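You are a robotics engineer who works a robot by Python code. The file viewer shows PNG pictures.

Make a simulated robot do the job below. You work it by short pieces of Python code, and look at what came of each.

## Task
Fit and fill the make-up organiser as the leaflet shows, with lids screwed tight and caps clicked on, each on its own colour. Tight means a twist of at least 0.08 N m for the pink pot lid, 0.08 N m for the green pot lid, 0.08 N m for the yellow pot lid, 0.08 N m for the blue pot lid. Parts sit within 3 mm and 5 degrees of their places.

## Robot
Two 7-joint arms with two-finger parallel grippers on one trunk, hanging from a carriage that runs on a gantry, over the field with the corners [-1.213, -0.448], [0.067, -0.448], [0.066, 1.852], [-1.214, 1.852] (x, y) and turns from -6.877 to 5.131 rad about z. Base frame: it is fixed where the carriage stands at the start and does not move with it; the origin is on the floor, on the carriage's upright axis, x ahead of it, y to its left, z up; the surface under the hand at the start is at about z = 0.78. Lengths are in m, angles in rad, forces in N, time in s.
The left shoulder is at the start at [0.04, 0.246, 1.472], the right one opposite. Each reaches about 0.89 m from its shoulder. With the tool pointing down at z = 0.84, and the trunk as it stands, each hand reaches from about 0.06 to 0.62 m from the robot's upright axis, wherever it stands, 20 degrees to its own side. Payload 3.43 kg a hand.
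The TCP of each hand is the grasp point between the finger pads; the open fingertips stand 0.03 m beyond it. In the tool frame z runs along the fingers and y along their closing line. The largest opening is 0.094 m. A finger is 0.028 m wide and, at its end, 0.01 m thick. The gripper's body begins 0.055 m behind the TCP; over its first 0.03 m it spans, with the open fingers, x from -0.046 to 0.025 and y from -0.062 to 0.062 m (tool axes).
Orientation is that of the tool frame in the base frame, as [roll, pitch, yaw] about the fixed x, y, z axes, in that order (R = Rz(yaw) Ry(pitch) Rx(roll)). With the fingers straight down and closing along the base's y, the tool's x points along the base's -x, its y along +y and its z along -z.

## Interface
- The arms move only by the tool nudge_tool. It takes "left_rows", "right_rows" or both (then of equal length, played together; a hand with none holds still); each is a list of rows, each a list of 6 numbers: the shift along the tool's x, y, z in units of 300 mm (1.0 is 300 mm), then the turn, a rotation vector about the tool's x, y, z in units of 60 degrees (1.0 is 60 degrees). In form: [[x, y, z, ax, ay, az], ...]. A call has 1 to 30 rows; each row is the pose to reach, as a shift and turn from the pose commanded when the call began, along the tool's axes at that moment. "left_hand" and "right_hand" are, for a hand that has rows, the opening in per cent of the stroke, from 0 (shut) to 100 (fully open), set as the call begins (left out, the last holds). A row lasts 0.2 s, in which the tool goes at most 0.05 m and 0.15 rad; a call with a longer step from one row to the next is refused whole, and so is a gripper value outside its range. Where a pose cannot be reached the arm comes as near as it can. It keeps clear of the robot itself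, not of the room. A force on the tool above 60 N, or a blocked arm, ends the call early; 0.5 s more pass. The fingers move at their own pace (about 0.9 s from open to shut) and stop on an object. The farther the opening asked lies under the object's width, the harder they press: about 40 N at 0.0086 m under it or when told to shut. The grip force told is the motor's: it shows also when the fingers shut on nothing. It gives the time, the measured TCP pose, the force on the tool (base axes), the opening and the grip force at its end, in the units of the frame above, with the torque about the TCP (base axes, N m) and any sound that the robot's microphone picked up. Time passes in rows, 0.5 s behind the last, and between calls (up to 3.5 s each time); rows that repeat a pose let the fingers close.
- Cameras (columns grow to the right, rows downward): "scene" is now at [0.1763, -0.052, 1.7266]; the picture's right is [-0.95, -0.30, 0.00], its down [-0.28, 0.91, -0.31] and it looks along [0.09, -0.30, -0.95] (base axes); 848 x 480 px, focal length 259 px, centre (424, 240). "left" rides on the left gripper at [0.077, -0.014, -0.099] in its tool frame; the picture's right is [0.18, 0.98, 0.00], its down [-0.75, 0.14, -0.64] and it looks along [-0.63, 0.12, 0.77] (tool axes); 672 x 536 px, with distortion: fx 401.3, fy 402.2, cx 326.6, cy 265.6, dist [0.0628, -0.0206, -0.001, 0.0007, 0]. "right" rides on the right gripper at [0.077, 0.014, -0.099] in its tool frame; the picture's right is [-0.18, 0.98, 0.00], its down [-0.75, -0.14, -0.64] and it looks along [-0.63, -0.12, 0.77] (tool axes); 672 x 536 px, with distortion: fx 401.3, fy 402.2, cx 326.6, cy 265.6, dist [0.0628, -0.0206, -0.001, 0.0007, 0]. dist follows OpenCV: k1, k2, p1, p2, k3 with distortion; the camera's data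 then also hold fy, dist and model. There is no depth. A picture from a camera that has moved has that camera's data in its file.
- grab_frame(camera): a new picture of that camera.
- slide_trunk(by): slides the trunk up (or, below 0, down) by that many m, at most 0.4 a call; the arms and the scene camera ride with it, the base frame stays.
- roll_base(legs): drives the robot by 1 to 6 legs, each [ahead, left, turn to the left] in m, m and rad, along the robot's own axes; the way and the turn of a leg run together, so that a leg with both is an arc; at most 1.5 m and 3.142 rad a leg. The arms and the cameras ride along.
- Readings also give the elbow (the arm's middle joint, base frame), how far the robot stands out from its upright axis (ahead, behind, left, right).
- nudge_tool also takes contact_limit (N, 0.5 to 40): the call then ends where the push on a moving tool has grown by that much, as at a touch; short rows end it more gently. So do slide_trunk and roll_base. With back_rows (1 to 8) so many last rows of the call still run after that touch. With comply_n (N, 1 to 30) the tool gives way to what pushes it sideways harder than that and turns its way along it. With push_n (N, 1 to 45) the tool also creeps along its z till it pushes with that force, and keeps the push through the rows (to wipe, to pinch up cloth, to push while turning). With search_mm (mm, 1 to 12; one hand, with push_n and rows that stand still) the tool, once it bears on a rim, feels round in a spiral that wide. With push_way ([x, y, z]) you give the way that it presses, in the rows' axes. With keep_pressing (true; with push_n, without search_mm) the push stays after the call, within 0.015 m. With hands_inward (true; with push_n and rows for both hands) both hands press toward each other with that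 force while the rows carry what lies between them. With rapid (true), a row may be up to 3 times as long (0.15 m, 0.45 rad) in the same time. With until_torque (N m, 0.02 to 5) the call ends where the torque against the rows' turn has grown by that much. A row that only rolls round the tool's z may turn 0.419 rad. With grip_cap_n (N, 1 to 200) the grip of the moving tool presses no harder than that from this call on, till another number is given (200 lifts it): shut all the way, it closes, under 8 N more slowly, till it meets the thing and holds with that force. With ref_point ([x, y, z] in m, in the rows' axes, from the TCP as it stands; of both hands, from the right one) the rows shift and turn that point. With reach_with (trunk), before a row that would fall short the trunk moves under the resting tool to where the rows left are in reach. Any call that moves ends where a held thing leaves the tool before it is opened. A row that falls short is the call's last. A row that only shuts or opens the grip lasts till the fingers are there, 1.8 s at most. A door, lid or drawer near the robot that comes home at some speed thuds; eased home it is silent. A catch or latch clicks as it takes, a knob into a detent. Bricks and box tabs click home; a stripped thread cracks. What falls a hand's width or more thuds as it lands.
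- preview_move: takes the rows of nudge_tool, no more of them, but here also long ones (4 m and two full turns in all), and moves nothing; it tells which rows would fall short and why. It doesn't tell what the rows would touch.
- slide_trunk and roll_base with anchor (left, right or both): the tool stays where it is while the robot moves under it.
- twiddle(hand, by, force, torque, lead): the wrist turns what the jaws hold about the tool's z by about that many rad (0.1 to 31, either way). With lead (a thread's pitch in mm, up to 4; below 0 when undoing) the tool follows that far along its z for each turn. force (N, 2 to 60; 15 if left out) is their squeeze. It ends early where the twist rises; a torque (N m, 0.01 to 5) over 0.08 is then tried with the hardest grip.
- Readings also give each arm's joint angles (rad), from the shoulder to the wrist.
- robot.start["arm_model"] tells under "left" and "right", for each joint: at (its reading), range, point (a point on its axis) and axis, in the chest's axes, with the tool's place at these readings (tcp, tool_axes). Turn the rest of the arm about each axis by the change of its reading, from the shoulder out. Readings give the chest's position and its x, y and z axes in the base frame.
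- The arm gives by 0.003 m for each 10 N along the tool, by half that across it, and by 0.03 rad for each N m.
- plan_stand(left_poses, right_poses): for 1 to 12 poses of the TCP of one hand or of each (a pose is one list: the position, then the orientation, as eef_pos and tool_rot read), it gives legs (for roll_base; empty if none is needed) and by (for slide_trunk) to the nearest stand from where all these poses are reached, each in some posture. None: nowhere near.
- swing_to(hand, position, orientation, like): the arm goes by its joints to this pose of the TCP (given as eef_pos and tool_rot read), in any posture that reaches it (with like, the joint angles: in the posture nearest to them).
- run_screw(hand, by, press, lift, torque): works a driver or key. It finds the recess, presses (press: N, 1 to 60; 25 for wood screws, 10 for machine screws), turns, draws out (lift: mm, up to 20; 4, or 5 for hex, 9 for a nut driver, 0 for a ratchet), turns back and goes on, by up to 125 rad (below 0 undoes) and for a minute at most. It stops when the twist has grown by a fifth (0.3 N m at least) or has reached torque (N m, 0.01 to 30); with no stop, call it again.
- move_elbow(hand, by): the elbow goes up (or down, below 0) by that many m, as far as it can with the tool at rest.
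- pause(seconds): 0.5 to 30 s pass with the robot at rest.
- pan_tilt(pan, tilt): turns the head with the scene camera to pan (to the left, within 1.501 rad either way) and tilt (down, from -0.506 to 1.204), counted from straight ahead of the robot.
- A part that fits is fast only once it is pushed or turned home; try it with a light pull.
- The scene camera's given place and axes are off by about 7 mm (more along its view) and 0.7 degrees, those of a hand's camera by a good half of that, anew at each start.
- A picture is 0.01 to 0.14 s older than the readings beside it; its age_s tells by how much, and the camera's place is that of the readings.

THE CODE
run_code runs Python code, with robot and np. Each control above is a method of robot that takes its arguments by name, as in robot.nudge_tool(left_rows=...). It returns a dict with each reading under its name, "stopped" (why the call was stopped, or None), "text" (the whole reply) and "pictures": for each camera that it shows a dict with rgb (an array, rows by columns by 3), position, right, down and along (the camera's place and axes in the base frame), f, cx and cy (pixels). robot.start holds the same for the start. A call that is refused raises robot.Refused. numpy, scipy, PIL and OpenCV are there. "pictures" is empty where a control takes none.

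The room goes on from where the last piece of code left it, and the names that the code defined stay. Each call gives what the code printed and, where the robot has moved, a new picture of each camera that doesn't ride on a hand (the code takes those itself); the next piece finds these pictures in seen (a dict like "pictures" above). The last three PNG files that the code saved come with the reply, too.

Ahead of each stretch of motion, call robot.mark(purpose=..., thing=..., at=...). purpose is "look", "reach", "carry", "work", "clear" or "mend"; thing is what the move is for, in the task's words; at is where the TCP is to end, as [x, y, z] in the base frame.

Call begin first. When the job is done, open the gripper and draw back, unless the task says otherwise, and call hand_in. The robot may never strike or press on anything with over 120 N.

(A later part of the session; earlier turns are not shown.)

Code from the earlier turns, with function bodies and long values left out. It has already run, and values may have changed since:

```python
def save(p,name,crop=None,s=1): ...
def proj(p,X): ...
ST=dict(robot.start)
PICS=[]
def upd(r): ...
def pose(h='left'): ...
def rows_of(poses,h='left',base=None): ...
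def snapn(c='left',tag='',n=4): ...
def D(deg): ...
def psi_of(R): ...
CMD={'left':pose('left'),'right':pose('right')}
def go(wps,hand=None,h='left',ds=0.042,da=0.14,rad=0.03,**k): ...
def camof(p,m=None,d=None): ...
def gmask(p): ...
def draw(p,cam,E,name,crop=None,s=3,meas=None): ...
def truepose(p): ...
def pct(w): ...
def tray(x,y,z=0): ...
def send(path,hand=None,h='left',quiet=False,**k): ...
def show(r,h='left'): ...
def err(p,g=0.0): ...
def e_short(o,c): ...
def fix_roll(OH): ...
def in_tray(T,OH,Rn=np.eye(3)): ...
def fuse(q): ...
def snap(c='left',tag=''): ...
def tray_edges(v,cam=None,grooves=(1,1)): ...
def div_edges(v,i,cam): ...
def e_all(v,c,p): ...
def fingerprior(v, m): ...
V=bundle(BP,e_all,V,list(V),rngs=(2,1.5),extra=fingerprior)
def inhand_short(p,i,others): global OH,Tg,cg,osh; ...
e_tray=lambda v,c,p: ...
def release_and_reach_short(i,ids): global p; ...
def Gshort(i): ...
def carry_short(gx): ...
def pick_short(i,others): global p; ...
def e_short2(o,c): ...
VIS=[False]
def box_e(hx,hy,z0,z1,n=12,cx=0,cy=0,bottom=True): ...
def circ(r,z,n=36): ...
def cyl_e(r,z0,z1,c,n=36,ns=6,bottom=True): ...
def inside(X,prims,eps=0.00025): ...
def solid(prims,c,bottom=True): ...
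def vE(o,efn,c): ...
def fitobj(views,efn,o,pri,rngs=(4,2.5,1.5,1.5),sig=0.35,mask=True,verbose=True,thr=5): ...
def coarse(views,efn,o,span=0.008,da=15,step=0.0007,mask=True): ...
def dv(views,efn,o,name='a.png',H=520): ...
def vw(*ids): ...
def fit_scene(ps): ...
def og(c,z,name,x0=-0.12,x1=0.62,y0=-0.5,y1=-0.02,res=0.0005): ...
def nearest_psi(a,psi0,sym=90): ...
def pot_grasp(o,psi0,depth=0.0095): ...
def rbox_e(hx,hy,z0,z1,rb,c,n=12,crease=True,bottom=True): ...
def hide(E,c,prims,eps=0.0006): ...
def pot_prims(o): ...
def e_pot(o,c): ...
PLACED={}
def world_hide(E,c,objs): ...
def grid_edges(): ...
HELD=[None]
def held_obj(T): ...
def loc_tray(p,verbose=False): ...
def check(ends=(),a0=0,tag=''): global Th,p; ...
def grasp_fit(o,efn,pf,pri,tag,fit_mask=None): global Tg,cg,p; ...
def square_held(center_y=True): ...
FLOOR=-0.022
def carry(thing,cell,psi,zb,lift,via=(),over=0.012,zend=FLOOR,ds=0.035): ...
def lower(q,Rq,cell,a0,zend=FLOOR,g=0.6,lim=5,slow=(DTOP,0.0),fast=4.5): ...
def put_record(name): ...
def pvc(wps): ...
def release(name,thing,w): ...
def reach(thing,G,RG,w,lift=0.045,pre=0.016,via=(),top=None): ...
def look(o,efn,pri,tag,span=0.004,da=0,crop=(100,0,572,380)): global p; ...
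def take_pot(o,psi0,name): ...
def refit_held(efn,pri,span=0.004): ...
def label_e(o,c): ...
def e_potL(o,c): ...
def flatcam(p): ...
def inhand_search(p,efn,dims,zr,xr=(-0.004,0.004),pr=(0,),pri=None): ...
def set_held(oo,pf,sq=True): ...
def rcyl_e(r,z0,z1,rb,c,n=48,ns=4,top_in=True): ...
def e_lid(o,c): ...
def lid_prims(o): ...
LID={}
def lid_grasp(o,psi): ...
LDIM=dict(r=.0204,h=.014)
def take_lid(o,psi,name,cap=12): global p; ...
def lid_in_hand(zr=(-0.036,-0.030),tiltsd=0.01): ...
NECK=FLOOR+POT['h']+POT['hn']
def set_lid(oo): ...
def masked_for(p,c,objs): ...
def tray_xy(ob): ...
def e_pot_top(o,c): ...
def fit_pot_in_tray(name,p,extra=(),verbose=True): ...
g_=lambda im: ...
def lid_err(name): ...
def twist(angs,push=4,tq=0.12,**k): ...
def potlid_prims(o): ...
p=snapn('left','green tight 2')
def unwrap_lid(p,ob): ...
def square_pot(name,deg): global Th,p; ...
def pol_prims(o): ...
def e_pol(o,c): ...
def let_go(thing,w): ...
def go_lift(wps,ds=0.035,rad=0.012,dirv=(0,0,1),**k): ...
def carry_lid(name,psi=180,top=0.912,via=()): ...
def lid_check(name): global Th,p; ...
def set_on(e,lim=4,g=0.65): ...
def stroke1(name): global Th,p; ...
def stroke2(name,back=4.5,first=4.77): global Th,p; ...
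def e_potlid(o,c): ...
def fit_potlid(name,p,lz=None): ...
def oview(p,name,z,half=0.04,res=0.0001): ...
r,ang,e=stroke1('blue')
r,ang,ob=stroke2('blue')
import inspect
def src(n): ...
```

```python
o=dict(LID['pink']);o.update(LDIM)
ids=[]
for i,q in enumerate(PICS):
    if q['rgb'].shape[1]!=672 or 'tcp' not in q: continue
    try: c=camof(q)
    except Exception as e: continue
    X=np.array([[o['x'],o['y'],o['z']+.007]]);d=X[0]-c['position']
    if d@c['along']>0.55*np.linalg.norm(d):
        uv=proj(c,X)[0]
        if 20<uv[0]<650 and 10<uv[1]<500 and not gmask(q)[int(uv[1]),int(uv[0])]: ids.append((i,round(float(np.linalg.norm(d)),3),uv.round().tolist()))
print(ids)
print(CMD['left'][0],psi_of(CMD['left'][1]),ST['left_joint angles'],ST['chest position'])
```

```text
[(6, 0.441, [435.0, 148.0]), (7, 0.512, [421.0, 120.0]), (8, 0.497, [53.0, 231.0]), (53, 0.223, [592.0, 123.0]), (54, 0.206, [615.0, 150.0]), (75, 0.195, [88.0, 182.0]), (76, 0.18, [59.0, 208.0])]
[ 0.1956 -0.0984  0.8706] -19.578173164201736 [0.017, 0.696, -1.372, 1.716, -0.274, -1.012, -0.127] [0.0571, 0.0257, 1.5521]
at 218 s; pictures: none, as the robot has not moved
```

```python
v=vw(53,54,75,76)
o=fitobj(v,e_lid,o,dict(x=.003,y=.003,z=.003,rx=.05,ry=.05),rngs=(5,3,2,1.5))
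dv(v,e_lid,o,H=400);LID['pink']=o;print(o)
G,RG=lid_grasp(o,90);print(G,RG)
pvc([(CMD['left'][0]+[0,0,.045],CMD['left'][1]),(G+[0,-0.005,0.09],RG),(G+RG[:,2]*-0.016,RG),(G,RG)])
```

```text
176 pts med px 0.59 in 0.52 x=98.47(0.06) y=-447.98(0.08) z=782.93(0.09) rx=244.31(5.02) ry=-15.06(5.66)
{'x': np.float64(0.09846854804988882), 'y': np.float64(-0.4479779077843683), 'z': np.float64(0.7829339494765458), 'a': 0, 'r': 0.0204, 'h': 0.014, 'rx': np.float64(0.24431463102163134), 'ry': np.float64(-0.015060039280455306), 'med': np.float64(0.5935499669774751), 'n': 176}
[ 0.098 -0.456  0.815] [[-0.0018  0.9999  0.0149]
 [ 0.9703 -0.0018  0.2419]
 [ 0.2419  0.0149 -0.9702]]
left hand would fall short: row 3, 4 (row 3: the arm is stretched; short by 0.041 m and 0.0 rad; the last pose is in reach with the trunk moved by -0.15 m; with reach_with the robot looks for a place from which the rows are in reach)
at 218 s; pictures: scene, a.png
```

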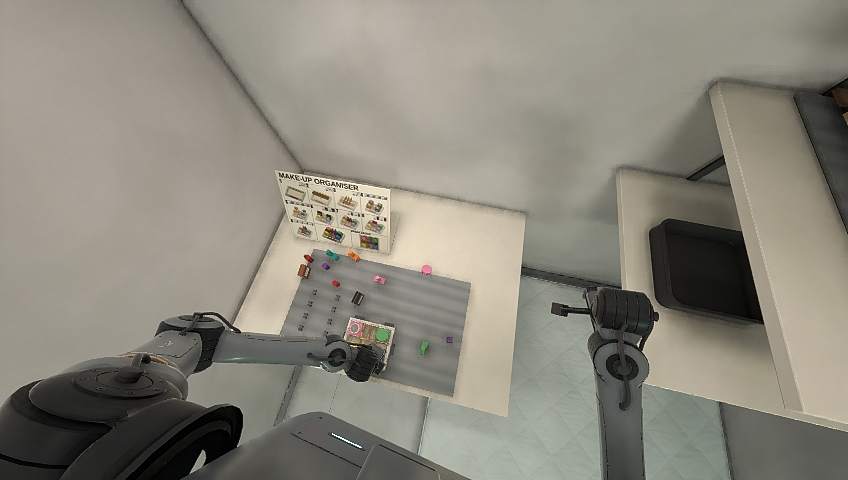

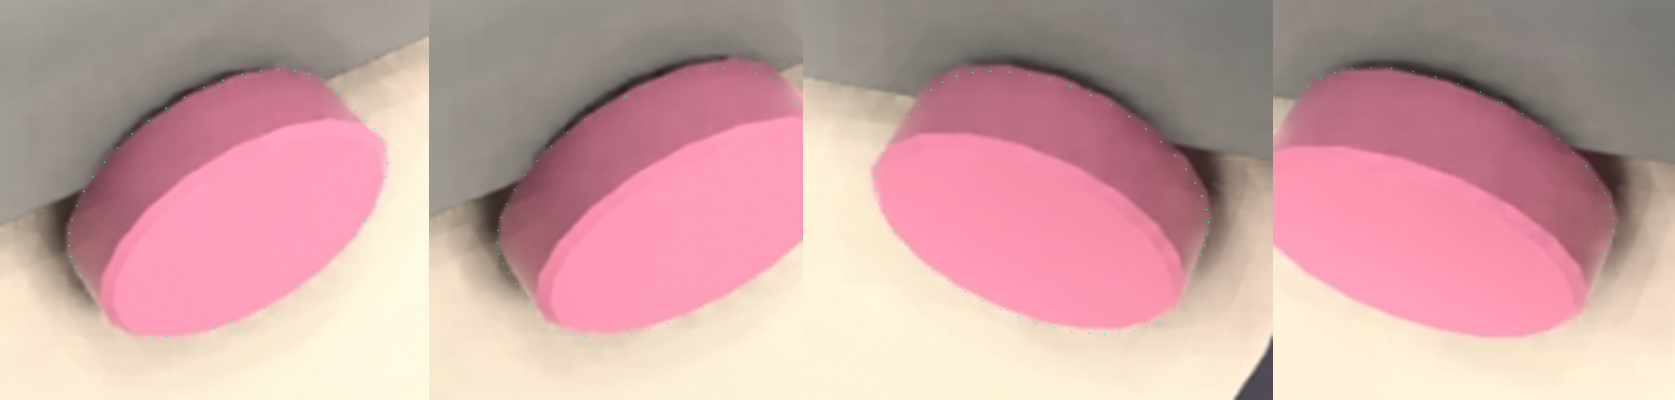

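```python
o=dict(LID['pink']);o.update(rx=0.25,ry=-0.005,z=0.7840,y=-0.4475,x=0.0982);LID['pink']=o
G,RG=lid_grasp(o,90);PRE=G-RG[:,2]*0.020;DZ=0.10
c,Rc=CMD['left']
w=[(np.r_[c[:2],0.92],Rc),(PRE+[0,0,DZ],RG)]
t=robot.preview_move(left_rows=rows_of(w,'left',CMD['left']))['text'];print(t)
if t.startswith('every'):
    let_go('blue pot lid',0.054)
    robot.mark(purpose='reach',thing='pink pot lid',at=G.tolist())
    go(w,hand=pct(0.058),ds=0.04,rad=0.02)
    z0=ST['chest position'][2];p0=pose()[0]
    r=upd(robot.slide_trunk(by=-DZ));show(r);print(z0,ST['chest position'],pose()[0]-p0)
    CMD['left']=(CMD['left'][0]+[0,0,-DZ],CMD['left'][1]);print('meas-cmd',pose()[0]-CMD['left'][0])
    o=look(o,e_lid,dict(x=.002,y=.002,z=.0007,rx=.02,ry=.01),'at pink lid',span=0.003)
```

```text
every row is in reach
t 222.1 p [ 0.0971 -0.4605  0.9347] psi 90.13 F [-0.7, 0.2, -0.1] M [0.0, 0.02, -0.02] w 0.0582 gf 0.0 q [0.426, -0.108, -0.141, 0.82, -0.428, -1.487, 0.737]
   meas-cmd mm [-0.84  0.11 -0.65] mrad [-4.   4.4  2.7] chest z 1.5521
t 223.8 p [ 0.0983 -0.4609  0.836 ] psi 90.13 F [0.7, 0.3, -0.3] M [0.02, -0.01, 0.02] w 0.0582 gf 0.0 q [0.433, -0.103, -0.143, 0.812, -0.475, -1.48, 0.78]
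1.5521 [0.0561, 0.0255, 1.4516] [ 0.0012 -0.0004 -0.0987]
meas-cmd [ 0.0004 -0.0003  0.0006]
true [ 0.0984 -0.4608  0.8364] psi 90.11 | true-cmd mm [ 0.43 -0.22  1.08] mrad [-3.1  4.5  2.4]
56 pts med px 0.24 in 0.91 x=98.35(0.08) y=-446.12(0.14) z=784.17(0.33) rx=247.43(15.45) ry=-4.10(8.65)
at 224 s; pictures: scene, a.png
```

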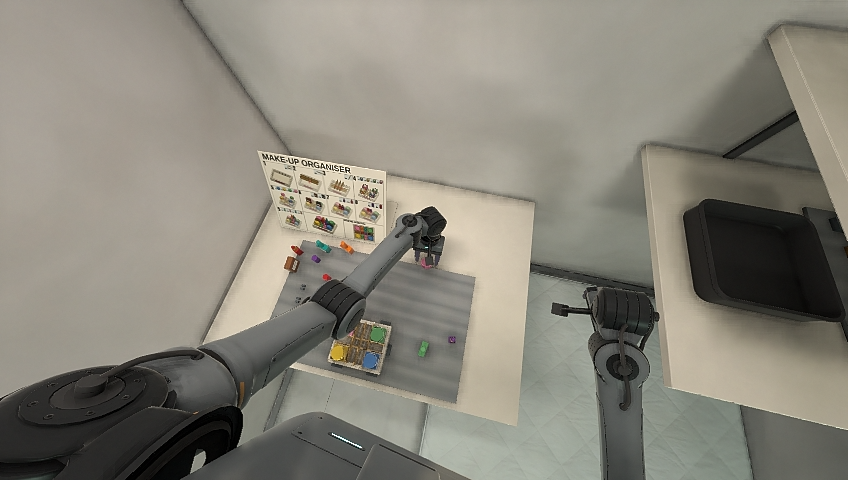

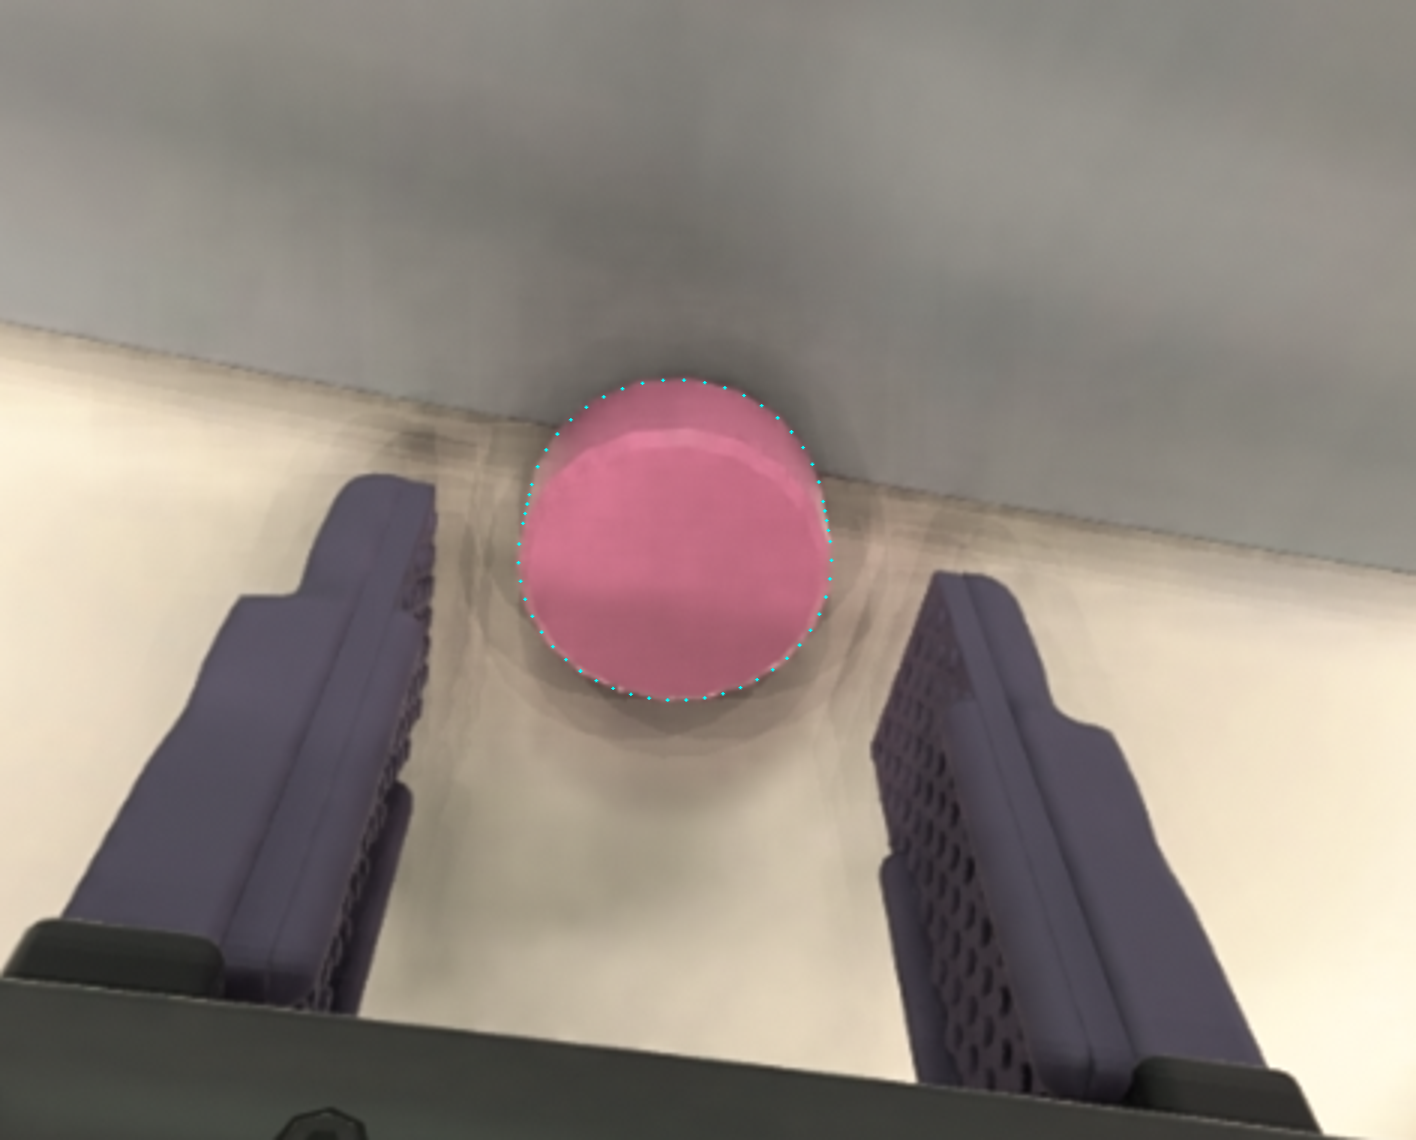

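```python
G,RG=lid_grasp(o,90)
t=robot.preview_move(left_rows=rows_of([(G,RG)],'left',CMD['left']))['text'];print(t)
if t.startswith('every'):
    oo=take_lid(o,90,'pink');set_lid(oo);print(ST['left_grip_width'],ST['left_ft_force'],pose()[0]-G)
```

```text
every row is in reach
t 226.7 p [ 0.098  -0.4556  0.8156] psi 90.13 F [-0.2, -0.1, -0.3] M [0.01, 0.0, -0.01] w 0.04 gf 10.4 q [0.452, -0.098, -0.176, 0.724, -0.44, -1.405, 0.763]
   meas-cmd mm [0.06 0.43 0.24] mrad [-3.5  5.   3.2] chest z 1.4516
44 pts med px 0.26 in 0.93 x=1.70(0.20) y=0.07(0.09) z=-32.62(0.30) ry=-1.04(9.02)
0.04 [-0.2, -0.1, -0.3] [-0.0002 -0.0014 -0.0006]
at 227 s; pictures: scene, b.png
```

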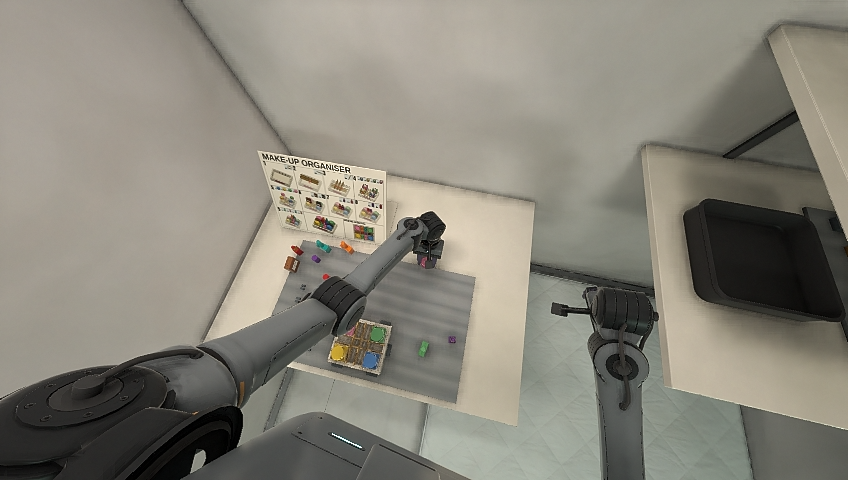

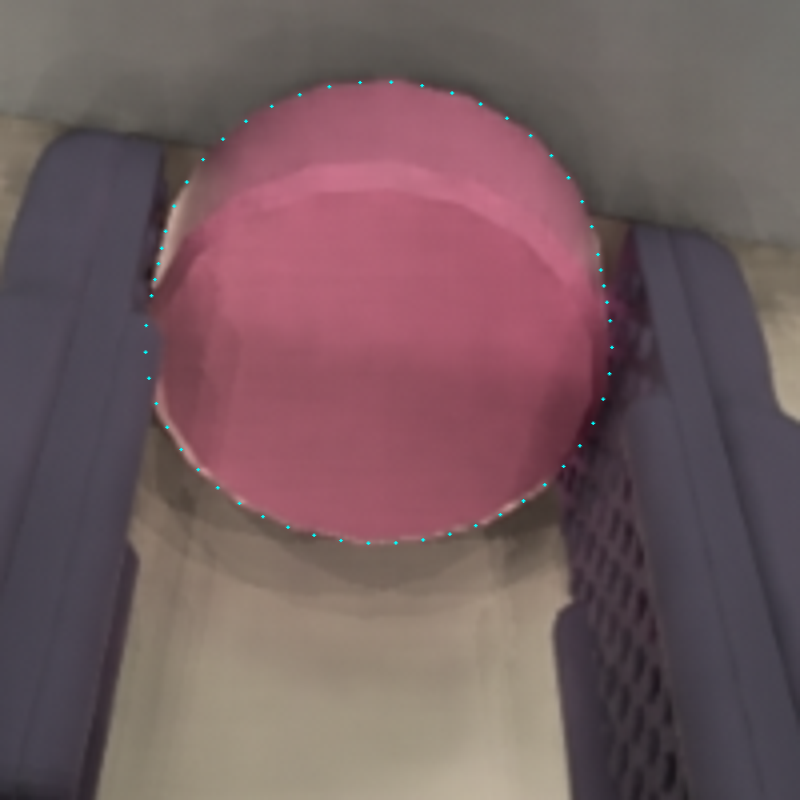

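```python
def e_lid2(o,c):
    E=rcyl_e(o['r'],0,o['h'],0.0012,c,top_in=False)
    A=circ(o['r']-o.get('ch',0.0012),o['h'],48);B=circ(o['r'],o['h']-o.get('ch',0.0012),48)
    if VIS[0]:
        for Q in (A,B):
            near=(Q[:,:2]@c[:2])/np.linalg.norm(c[:2])>0.008
            Q[~near]=np.nan
    return np.vstack([E,A,B])
for i in (58,68,76,77,len(PICS)-1):
    q=PICS[i];c=flatcam(q)
    o1,_=inhand_search(q,e_lid,LDIM,(-0.036,-0.030),pri=dict(x=.003,y=.001,z=.002,ry=.08))
    o2=fitobj([(q,c)],e_lid2,dict(o1,ch=.0012),dict(x=.003,y=.001,z=.002,ry=.08,ch=.0003),rngs=(1.5,1.2,1.2),thr=2.5);print()
draw(q,c,vE(o2,e_lid2,c),'b.png',(230,130,430,330),5,q['meas']);
```

```text
47 pts med px 0.18 in 0.89 x=-0.32(0.33) y=-0.02(0.08) z=-32.68(0.42) ry=34.40(26.98)
68 pts med px 0.22 in 0.90 x=-0.54(0.25) y=-0.01(0.08) z=-32.96(0.33) ry=59.65(13.19) ch=1.11(0.20)

49 pts med px 0.17 in 0.92 x=0.06(0.29) y=0.18(0.07) z=-32.63(0.36) ry=37.27(20.37)
70 pts med px 0.20 in 0.90 x=-0.13(0.21) y=0.18(0.06) z=-32.83(0.28) ry=57.16(11.47) ch=1.04(0.17)

41 pts med px 0.26 in 0.90 x=-0.15(0.40) y=-0.00(0.12) z=-33.45(0.52) ry=23.82(24.38)
50 pts med px 0.23 in 0.96 x=-0.04(0.30) y=0.04(0.10) z=-33.29(0.42) ry=18.34(15.10) ch=1.26(0.22)

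38 pts med px 0.26 in 0.82 x=-0.18(0.39) y=-0.04(0.12) z=-33.68(0.52) ry=17.70(23.16)
57 pts med px 0.17 in 0.84 x=-0.65(0.27) y=-0.25(0.08) z=-34.26(0.36) ry=43.73(14.07) ch=0.97(0.18)

44 pts med px 0.23 in 0.91 x=1.89(0.33) y=0.11(0.10) z=-32.38(0.43) ry=-14.46(20.01)
62 pts med px 0.26 in 0.85 x=1.71(0.25) y=0.07(0.09) z=-32.59(0.35) ry=2.93(12.74) ch=0.96(0.19)
at 227 s; pictures: b.png
```

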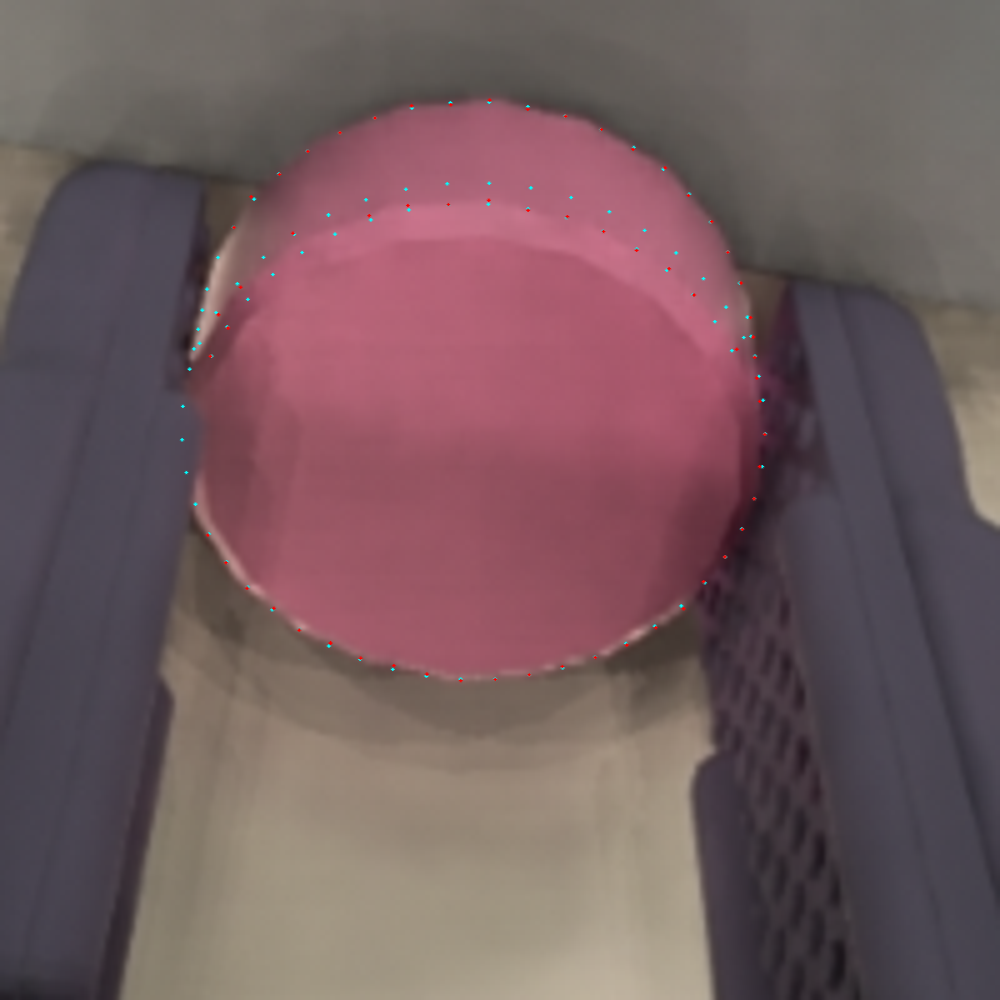

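```python
c,Rc=CMD['left']
pvc([(c+[0,0,.1],Rc),(tray(.051,-.038,.095),D(178)),(tray(.051,-.038,.053),D(178)),(tray(.051,-.038,.053),D(90)),(tray(.051,-.038,.053),D(0)),(tray(.051,-.038,.053),D(-90))])
pvc([(c+[0,0,.1],Rc),(tray(.013,.038,.13),D(90)),(tray(.013,.038,.07),D(90))])
```

```text
every row is in reach
every row is in reach
at 227 s; pictures: scene
```

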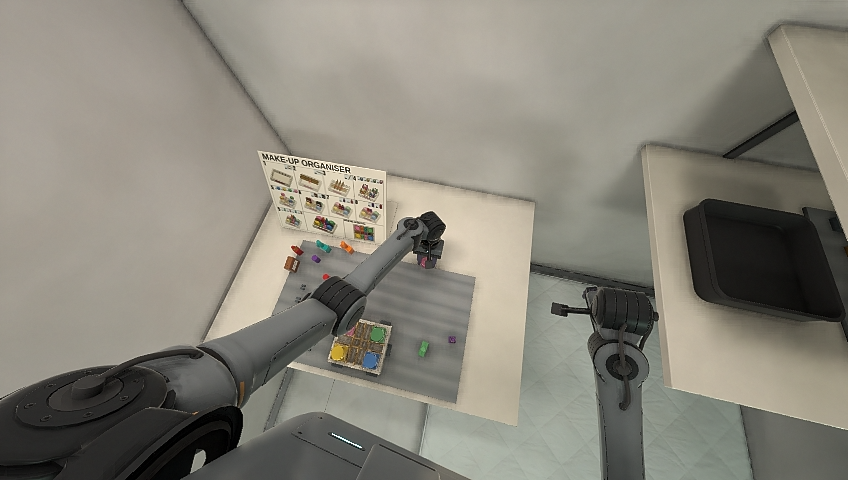

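```python
st=[(c+[0,0,.1],Rc),(tray(.051,-.038,.095),D(90))]
for nm,xy,z,psis in [('brown',(0.565,-0.335),0.85,(170,-10)),('red lip',(0.567,-0.387),0.85,(180,90,0)),('purple lip',(-0.038,-0.211),0.85,(180,90,0)),('teal',(0.48,-0.422),0.87,(70,-110)),('orange',(0.397,-0.437),0.87,(62,)),('green',(0.047,-0.166),0.87,(165,-15))]:
    for ps in psis:
        print(nm,ps,end=' ');pvc(st+[((*xy,0.94),D(ps)),((*xy,z),D(ps)),((*xy,0.94),D(ps)),(tray(.013,.038,.14),D(180 if ps>90 else 0)),(tray(.013,.038,.06),D(180 if ps>90 else 0))])
```

```text
brown 170 left hand would fall short: row 6 (row 6: joint 5, 7 at its end (1 is at the shoulder); short by 0.309 m and 0.157 rad; another posture of the arm reaches the last pose; with reach_with the robot looks for a place from which the rows are in reach)
brown -10 every row is in reach
red lip 180 left hand would fall short: row 6, 7 (row 6: joint 5, 7 at its end (1 is at the shoulder); short by 0.394 m and 0.0 rad; another posture of the arm reaches the last pose; with reach_with the robot looks for a place from which the rows are in reach)
red lip 90 every row is in reach
red lip 0 every row is in reach
purple lip 180 every row is in reach
purple lip 90 every row is in reach
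purple lip 0 every row is in reach
teal 70 every row is in reach
teal -110 every row is in reach
orange 62 every row is in reach
green 165 every row is in reach
green -15 every row is in reach
at 227 s; pictures: scene
```

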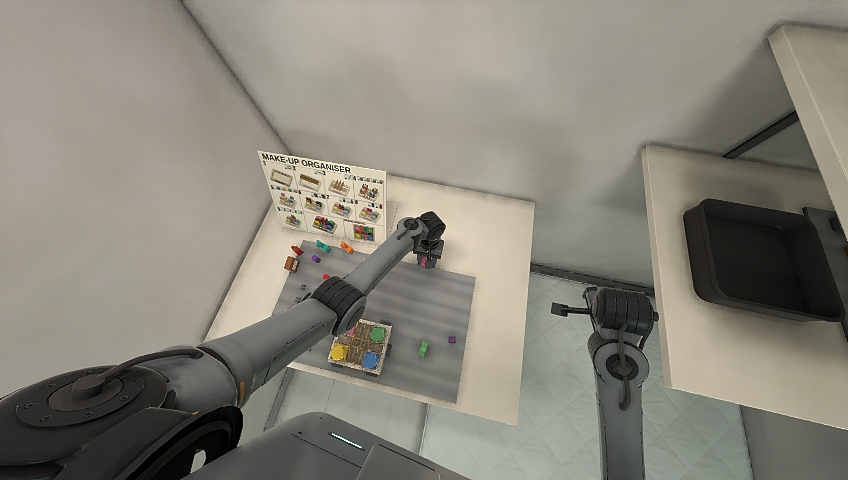

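```python
ob=PLACED['pink'][0]
robot.mark(purpose='carry',thing='pink pot lid',at=[ob['x'],ob['y'],0.873])
c,Rc=CMD['left'];send([(c-Rc[:,2]*z,Rc) for z in (0.0008,0.0025,0.007)],quiet=True)
r=upd(robot.slide_trunk(by=0.09));CMD['left']=(CMD['left'][0]+[0,0,0.09],CMD['left'][1]);show(r)
OH=HELD[0][2];HR=D(178);Ht=np.array([ob['x'],ob['y'],V['tz']+NECK+0.010])-HR@OH[0]
w=[(np.r_[Ht[:2],0.914],HR),(Ht,HR)]
t=robot.preview_move(left_rows=rows_of(w+[(Ht-[0,0,.018],HR)],'left',CMD['left']))['text'];print(t)
if t.startswith('every'):
    go(w,ds=0.035,rad=0.012);e=lid_check('pink')
```

```text
t 229.3 p [ 0.0993 -0.4589  0.9124] psi 90.07 F [-0.1, -0.4, -0.2] M [0.01, -0.01, -0.03] w 0.0399 gf 10.5 q [0.447, -0.099, -0.164, 0.754, -0.447, -1.431, 0.764]
every row is in reach
t 232.3 p [ 0.2983 -0.1751  0.8876] psi 178.36 F [-0.6, -0.7, -0.1] M [-0.03, 0.06, 0.01] w 0.0399 gf 10.0 q [-0.667, -0.112, 0.136, 1.817, -0.005, -1.143, 1.506]
   meas-cmd mm [-0.35 -0.04 -2.09] mrad [0.8 5.  6.3] chest z 1.541
42 pts med px 0.28 in 0.74 x=1.49(0.21) y=-0.04(0.10) z=-33.47(0.33) ry=-1.37(9.13)
true [ 0.2987 -0.1757  0.8889] psi 178.46 | true-cmd mm [ 0.03 -0.61 -0.83] mrad [0.7 5.5 8. ]
26 pts med px 0.42 in 0.65 x=296.79(0.15) y=-174.69(0.17) a=2.11deg(0.88)
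pink pot in tray [ 50.41 -38.16 -22.  ] yaw 2.03
neck - lid mm [-0.05  0.49 -8.33] tool z [-0.0055  0.0007 -1.    ]
at 232 s; pictures: scene, b.png, a.png
```

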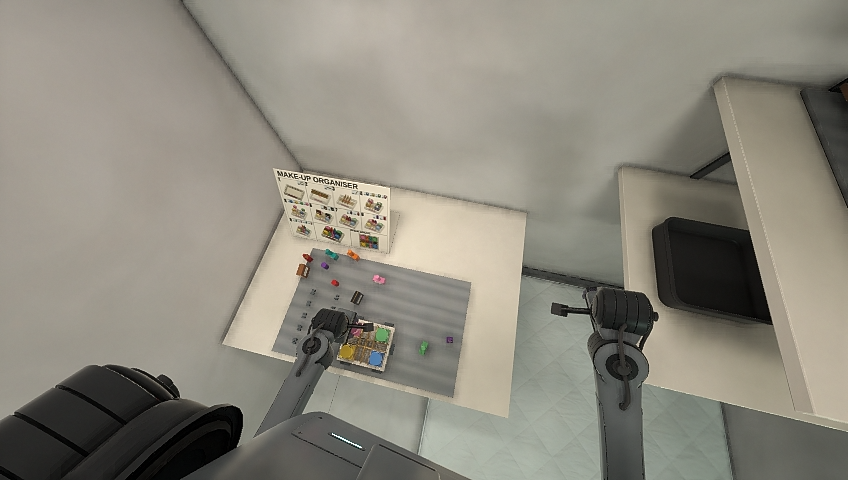

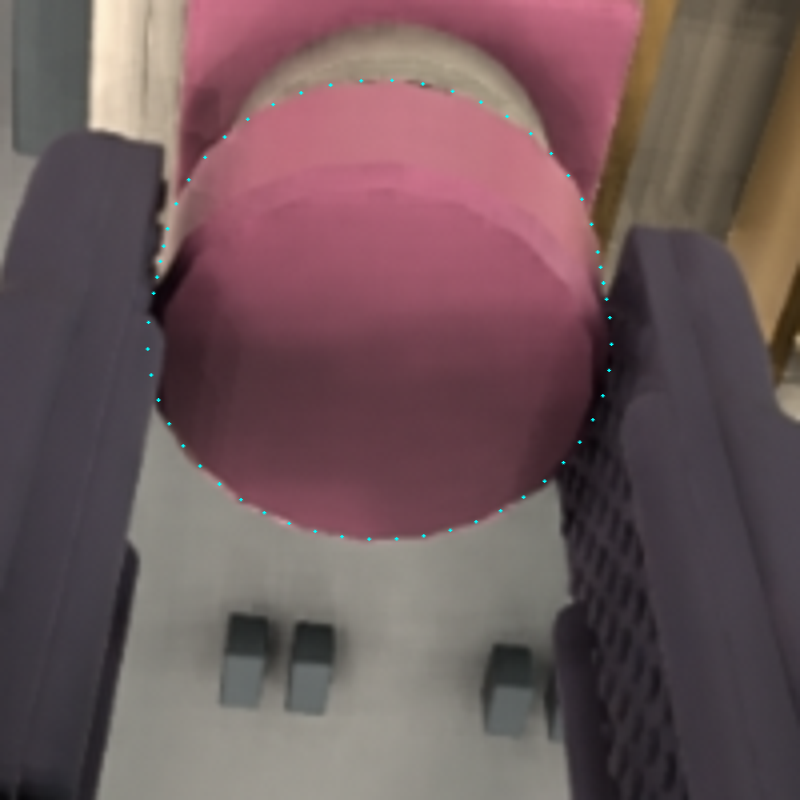

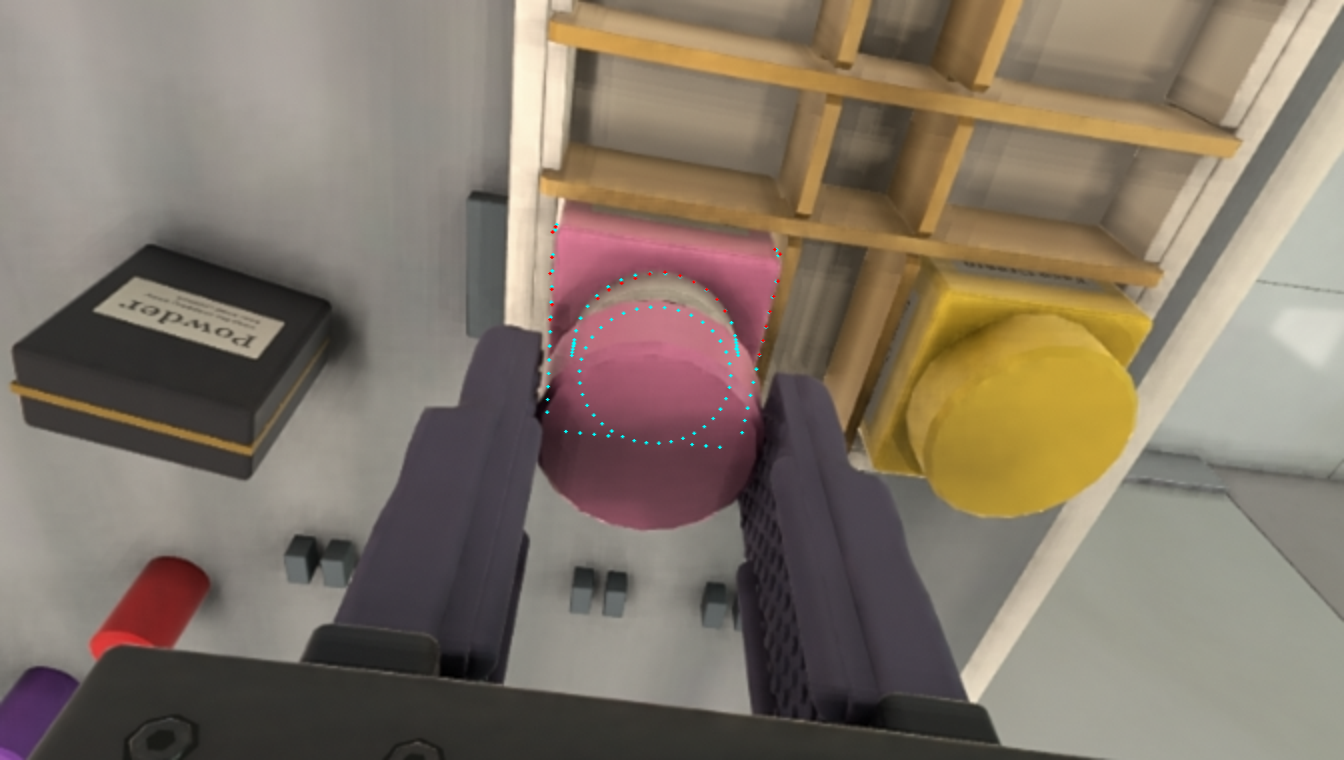

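```python
r=set_on(e)
p=snapn('left','lid on pink');oo=lid_in_hand((-0.037,-0.030),tiltsd=0.08);oo=lid_in_hand((-0.037,-0.030));set_lid(oo);loc_tray(p);err(p);Th=truepose(p);e=lid_err('pink');save(p,'a.png',(0,0,672,380),2)
```

```text
t 234.8 p [ 0.297  -0.1742  0.872 ] psi 178.30 F [-0.8, 0.5, 0.7] M [-0.01, 0.0, -0.01] w 0.0402 gf 10.4 q [-0.644, -0.108, 0.134, 1.756, 0.002, -1.105, 1.501]
   >> ["stopped in row 10 (left hand): the force on the tool changed by as much as was asked; the commanded pose now lies on the row's line, as far along as the tool got"]
   meas-cmd mm [-1.61  0.54 -0.06] mrad [1.  7.2 5.3] chest z 1.5409
46 pts med px 0.27 in 0.72 x=1.13(0.33) y=-0.09(0.10) z=-33.43(0.42) ry=35.21(23.19)
44 pts med px 0.26 in 0.80 x=1.49(0.20) y=-0.01(0.09) z=-33.01(0.32) ry=4.34(9.11)
true [ 0.2979 -0.1752  0.8727] psi 178.32 | true-cmd mm [-0.73 -0.51  0.64] mrad [1.7 7.1 5.7]
neck - lid mm [0.72 0.07 7.37] tool z [-0.0049  0.0014 -1.    ]
at 235 s; pictures: scene, b.png, a.png
```

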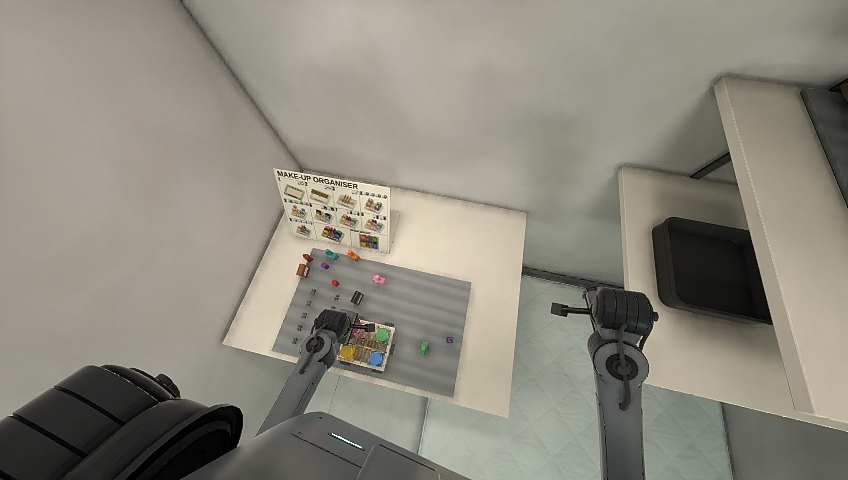

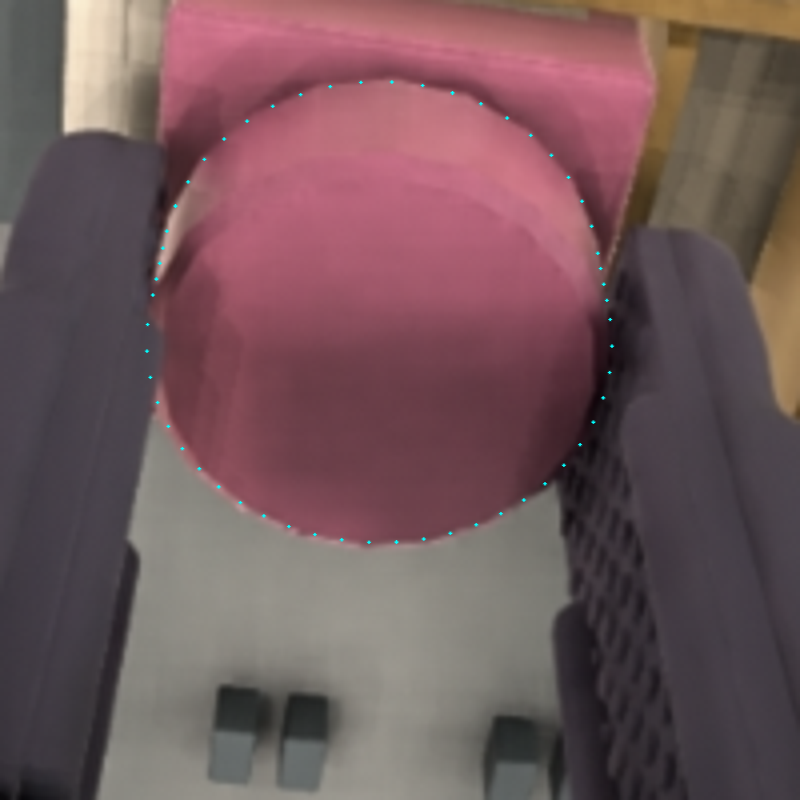

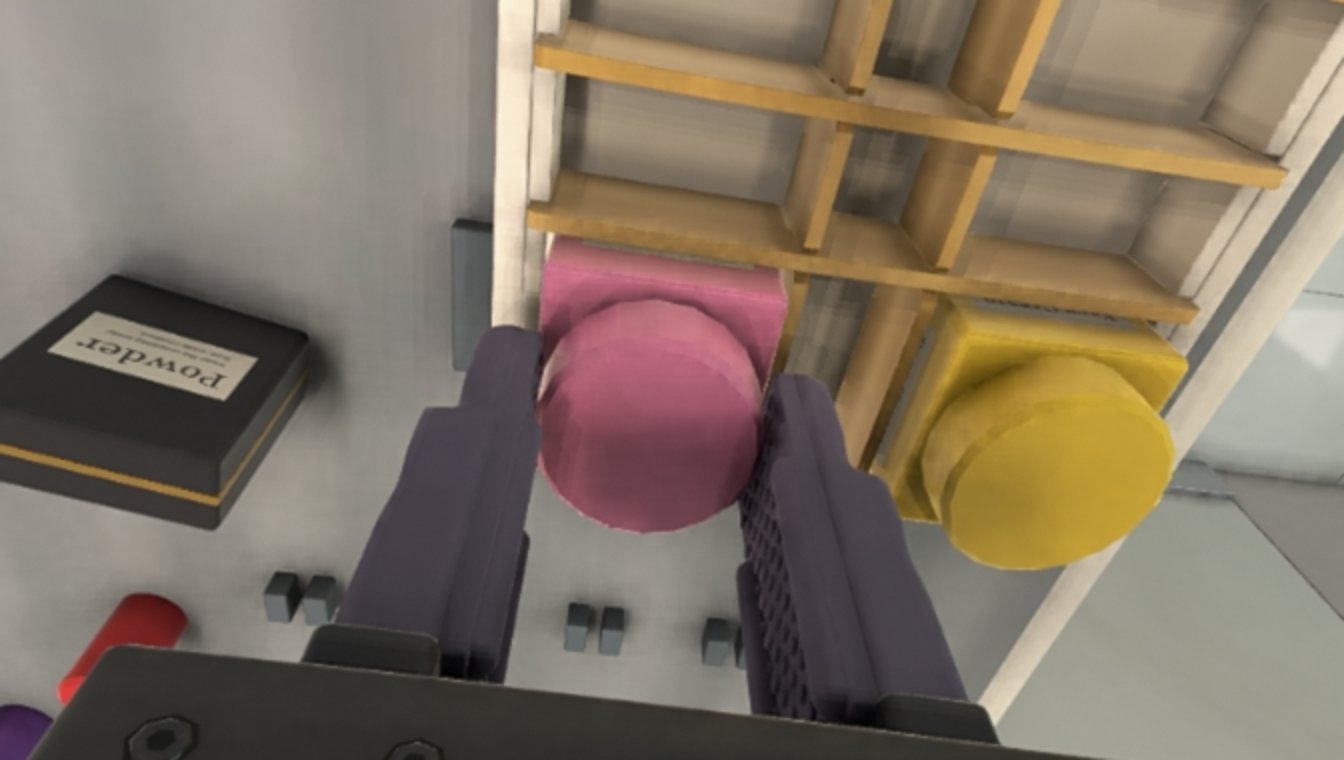

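```python
assert 0.0065<e[2]<0.0095
c,Rc=CMD['left'];CMD['left']=(np.r_[c[:2],Th[0][2]],Rc)
robot.mark(purpose='work',thing='pink pot lid',at=(CMD['left'][0]-[0,0,0.004]).tolist())
ref=np.array([0.0013,0,0]);R0=Rc
r,ang=twist(np.cumsum([0.12,0.25]+[0.35]*12+[0.2]),tq=0.15,ref_point=ref.tolist())
CMD['left']=(CMD['left'][0]+R0@ref-CMD['left'][1]@ref,CMD['left'][1])
p=snapn('left','pink turning');loc_tray(p);err(p);Th=truepose(p);e=lid_err('pink');save(p,'a.png',(0,0,672,380),2)
```

```text
t 238.2 p [ 0.2976 -0.1739  0.8695] psi -95.23 F [0.4, 0.7, 0.2] M [0.04, 0.01, 0.0] w 0.0402 gf 9.8 q [0.099, 0.913, -1.276, 1.728, -0.482, -0.798, -1.361]
   turned 4.77 rad, dz -2.50 mm ["left joints allow a turn about the tool's z of: [2.269, -4.887]"]
true [ 0.2982 -0.1739  0.8694] psi -95.22 | true-cmd mm [ 0.75 -0.47 -0.05] mrad [0.8 0.1 1.3]
neck - lid mm [-1.16  0.27 10.64] tool z [ 0.0021  0.0005 -1.    ]
at 238 s; pictures: scene, a.png
```

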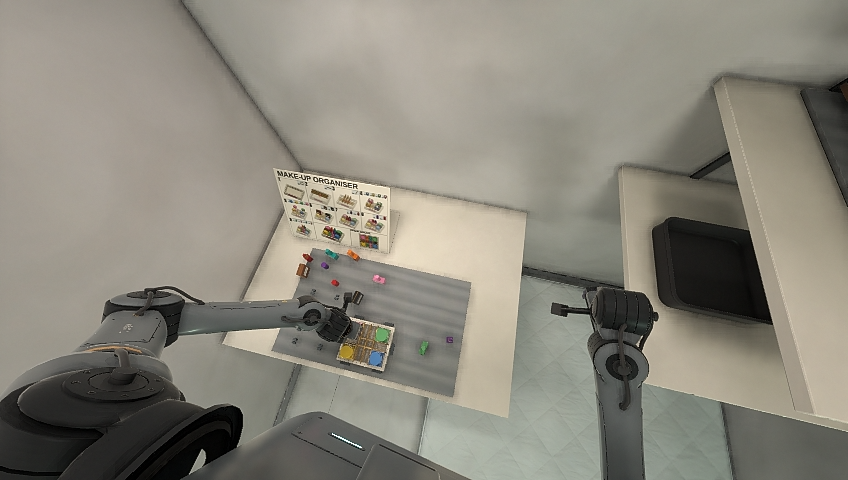

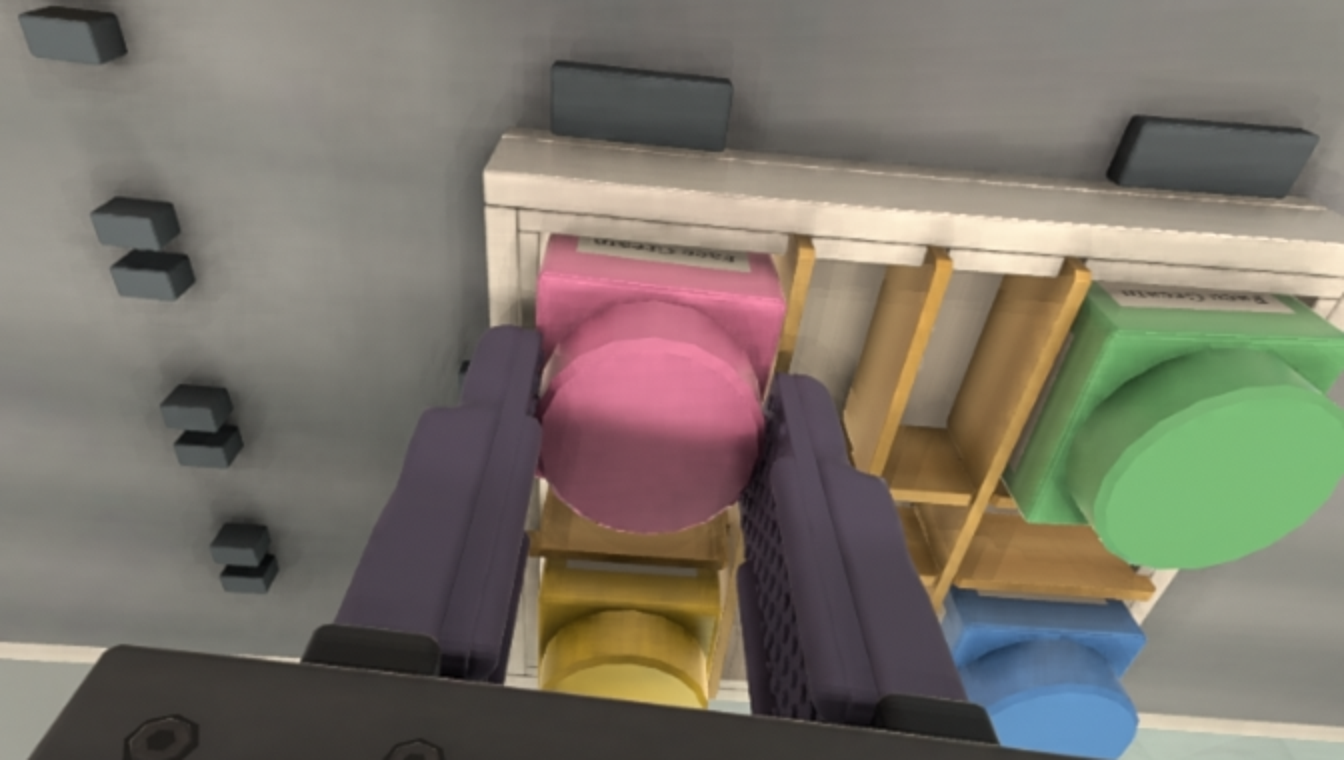

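```python
r,ang,ob=stroke2('pink');print([l for l in r['text'].split('\n') if 'stop' in l or 'torque' in l])
```

```text
t 242.1 p [ 0.2972 -0.1728  0.8692] psi 162.95 F [-0.2, -0.1, -0.5] M [0.0, 0.01, 0.0] w 0.0501 gf 0.0 q [-0.651, -0.023, 0.075, 1.744, -0.059, -1.094, 1.386]
   turned -4.50 rad, dz -1.10 mm ["left joints allow a turn about the tool's z of: [6.283, -0.349]"]
true [ 0.2968 -0.173   0.8697] psi 162.91 | true-cmd mm [-0.59  0.37  0.18] mrad [0.9 3.8 6.6]
[(686, np.float64(-6.9)), (669, np.float64(-4.4)), (677, np.float64(-3.1)), (686, np.float64(-1.9)), (677, np.float64(1.3)), (641, np.float64(2.7))]
82 pts med px 0.20 in 0.83 x=297.45(0.08) y=-175.65(0.05) a=-6.88deg(0.39) lz=41.68(0.14)
pink pot in tray [ 51.07 -39.12 -22.  ] cell [ 51.2 -38.2] yaw -6.96
t 243.7 p [ 0.2975 -0.1752  0.8724] psi 162.83 F [0.1, 0.3, 0.6] M [-0.03, 0.04, 0.03] w 0.0404 gf 10.2 q [-0.649, -0.023, 0.075, 1.749, -0.061, -1.1, 1.384]
   meas-cmd mm [-0.38 -0.78  1.41] mrad [0.5 1.1 5.3] chest z 1.5408
t 249.7 p [ 0.2971 -0.1754  0.8686] psi -22.06 F [-0.2, -0.5, -0.9] M [0.0, 0.0, 0.01] w 0.0403 gf 9.2 q [-0.201, 0.826, -0.866, 1.721, -0.51, -0.859, -0.333]
   >> ['stopped in row 22 (left hand): the torque grew by the amount asked; the commanded pose is now the measured one']
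   turned 3.23 rad, dz -3.80 mm ["left joints allow a turn about the tool's z of: [3.665, -3.665]"]
true [ 0.2987 -0.1743  0.8685] psi -22.09 | true-cmd mm [ 0.82  0.12 -0.06] mrad [3.1 3.7 3.3]
[(430, np.float64(-6.3)), (420, np.float64(-4.7)), (425, np.float64(-3.3)), (420, np.float64(-1.8)), (398, np.float64(0.8)), (397, np.float64(1.9))]
73 pts med px 0.28 in 0.77 x=297.50(0.08) y=-173.59(0.07) a=-6.30deg(0.37) lz=40.98(0.16)
pink pot in tray [ 51.12 -37.06 -22.  ] cell [ 51.2 -38.2] yaw -6.39
total turn 7.9955127563781865
['stopped in row 22 (left hand): the torque grew by the amount asked; the commanded pose is now the measured one']
at 250 s; pictures: scene, a.png
```

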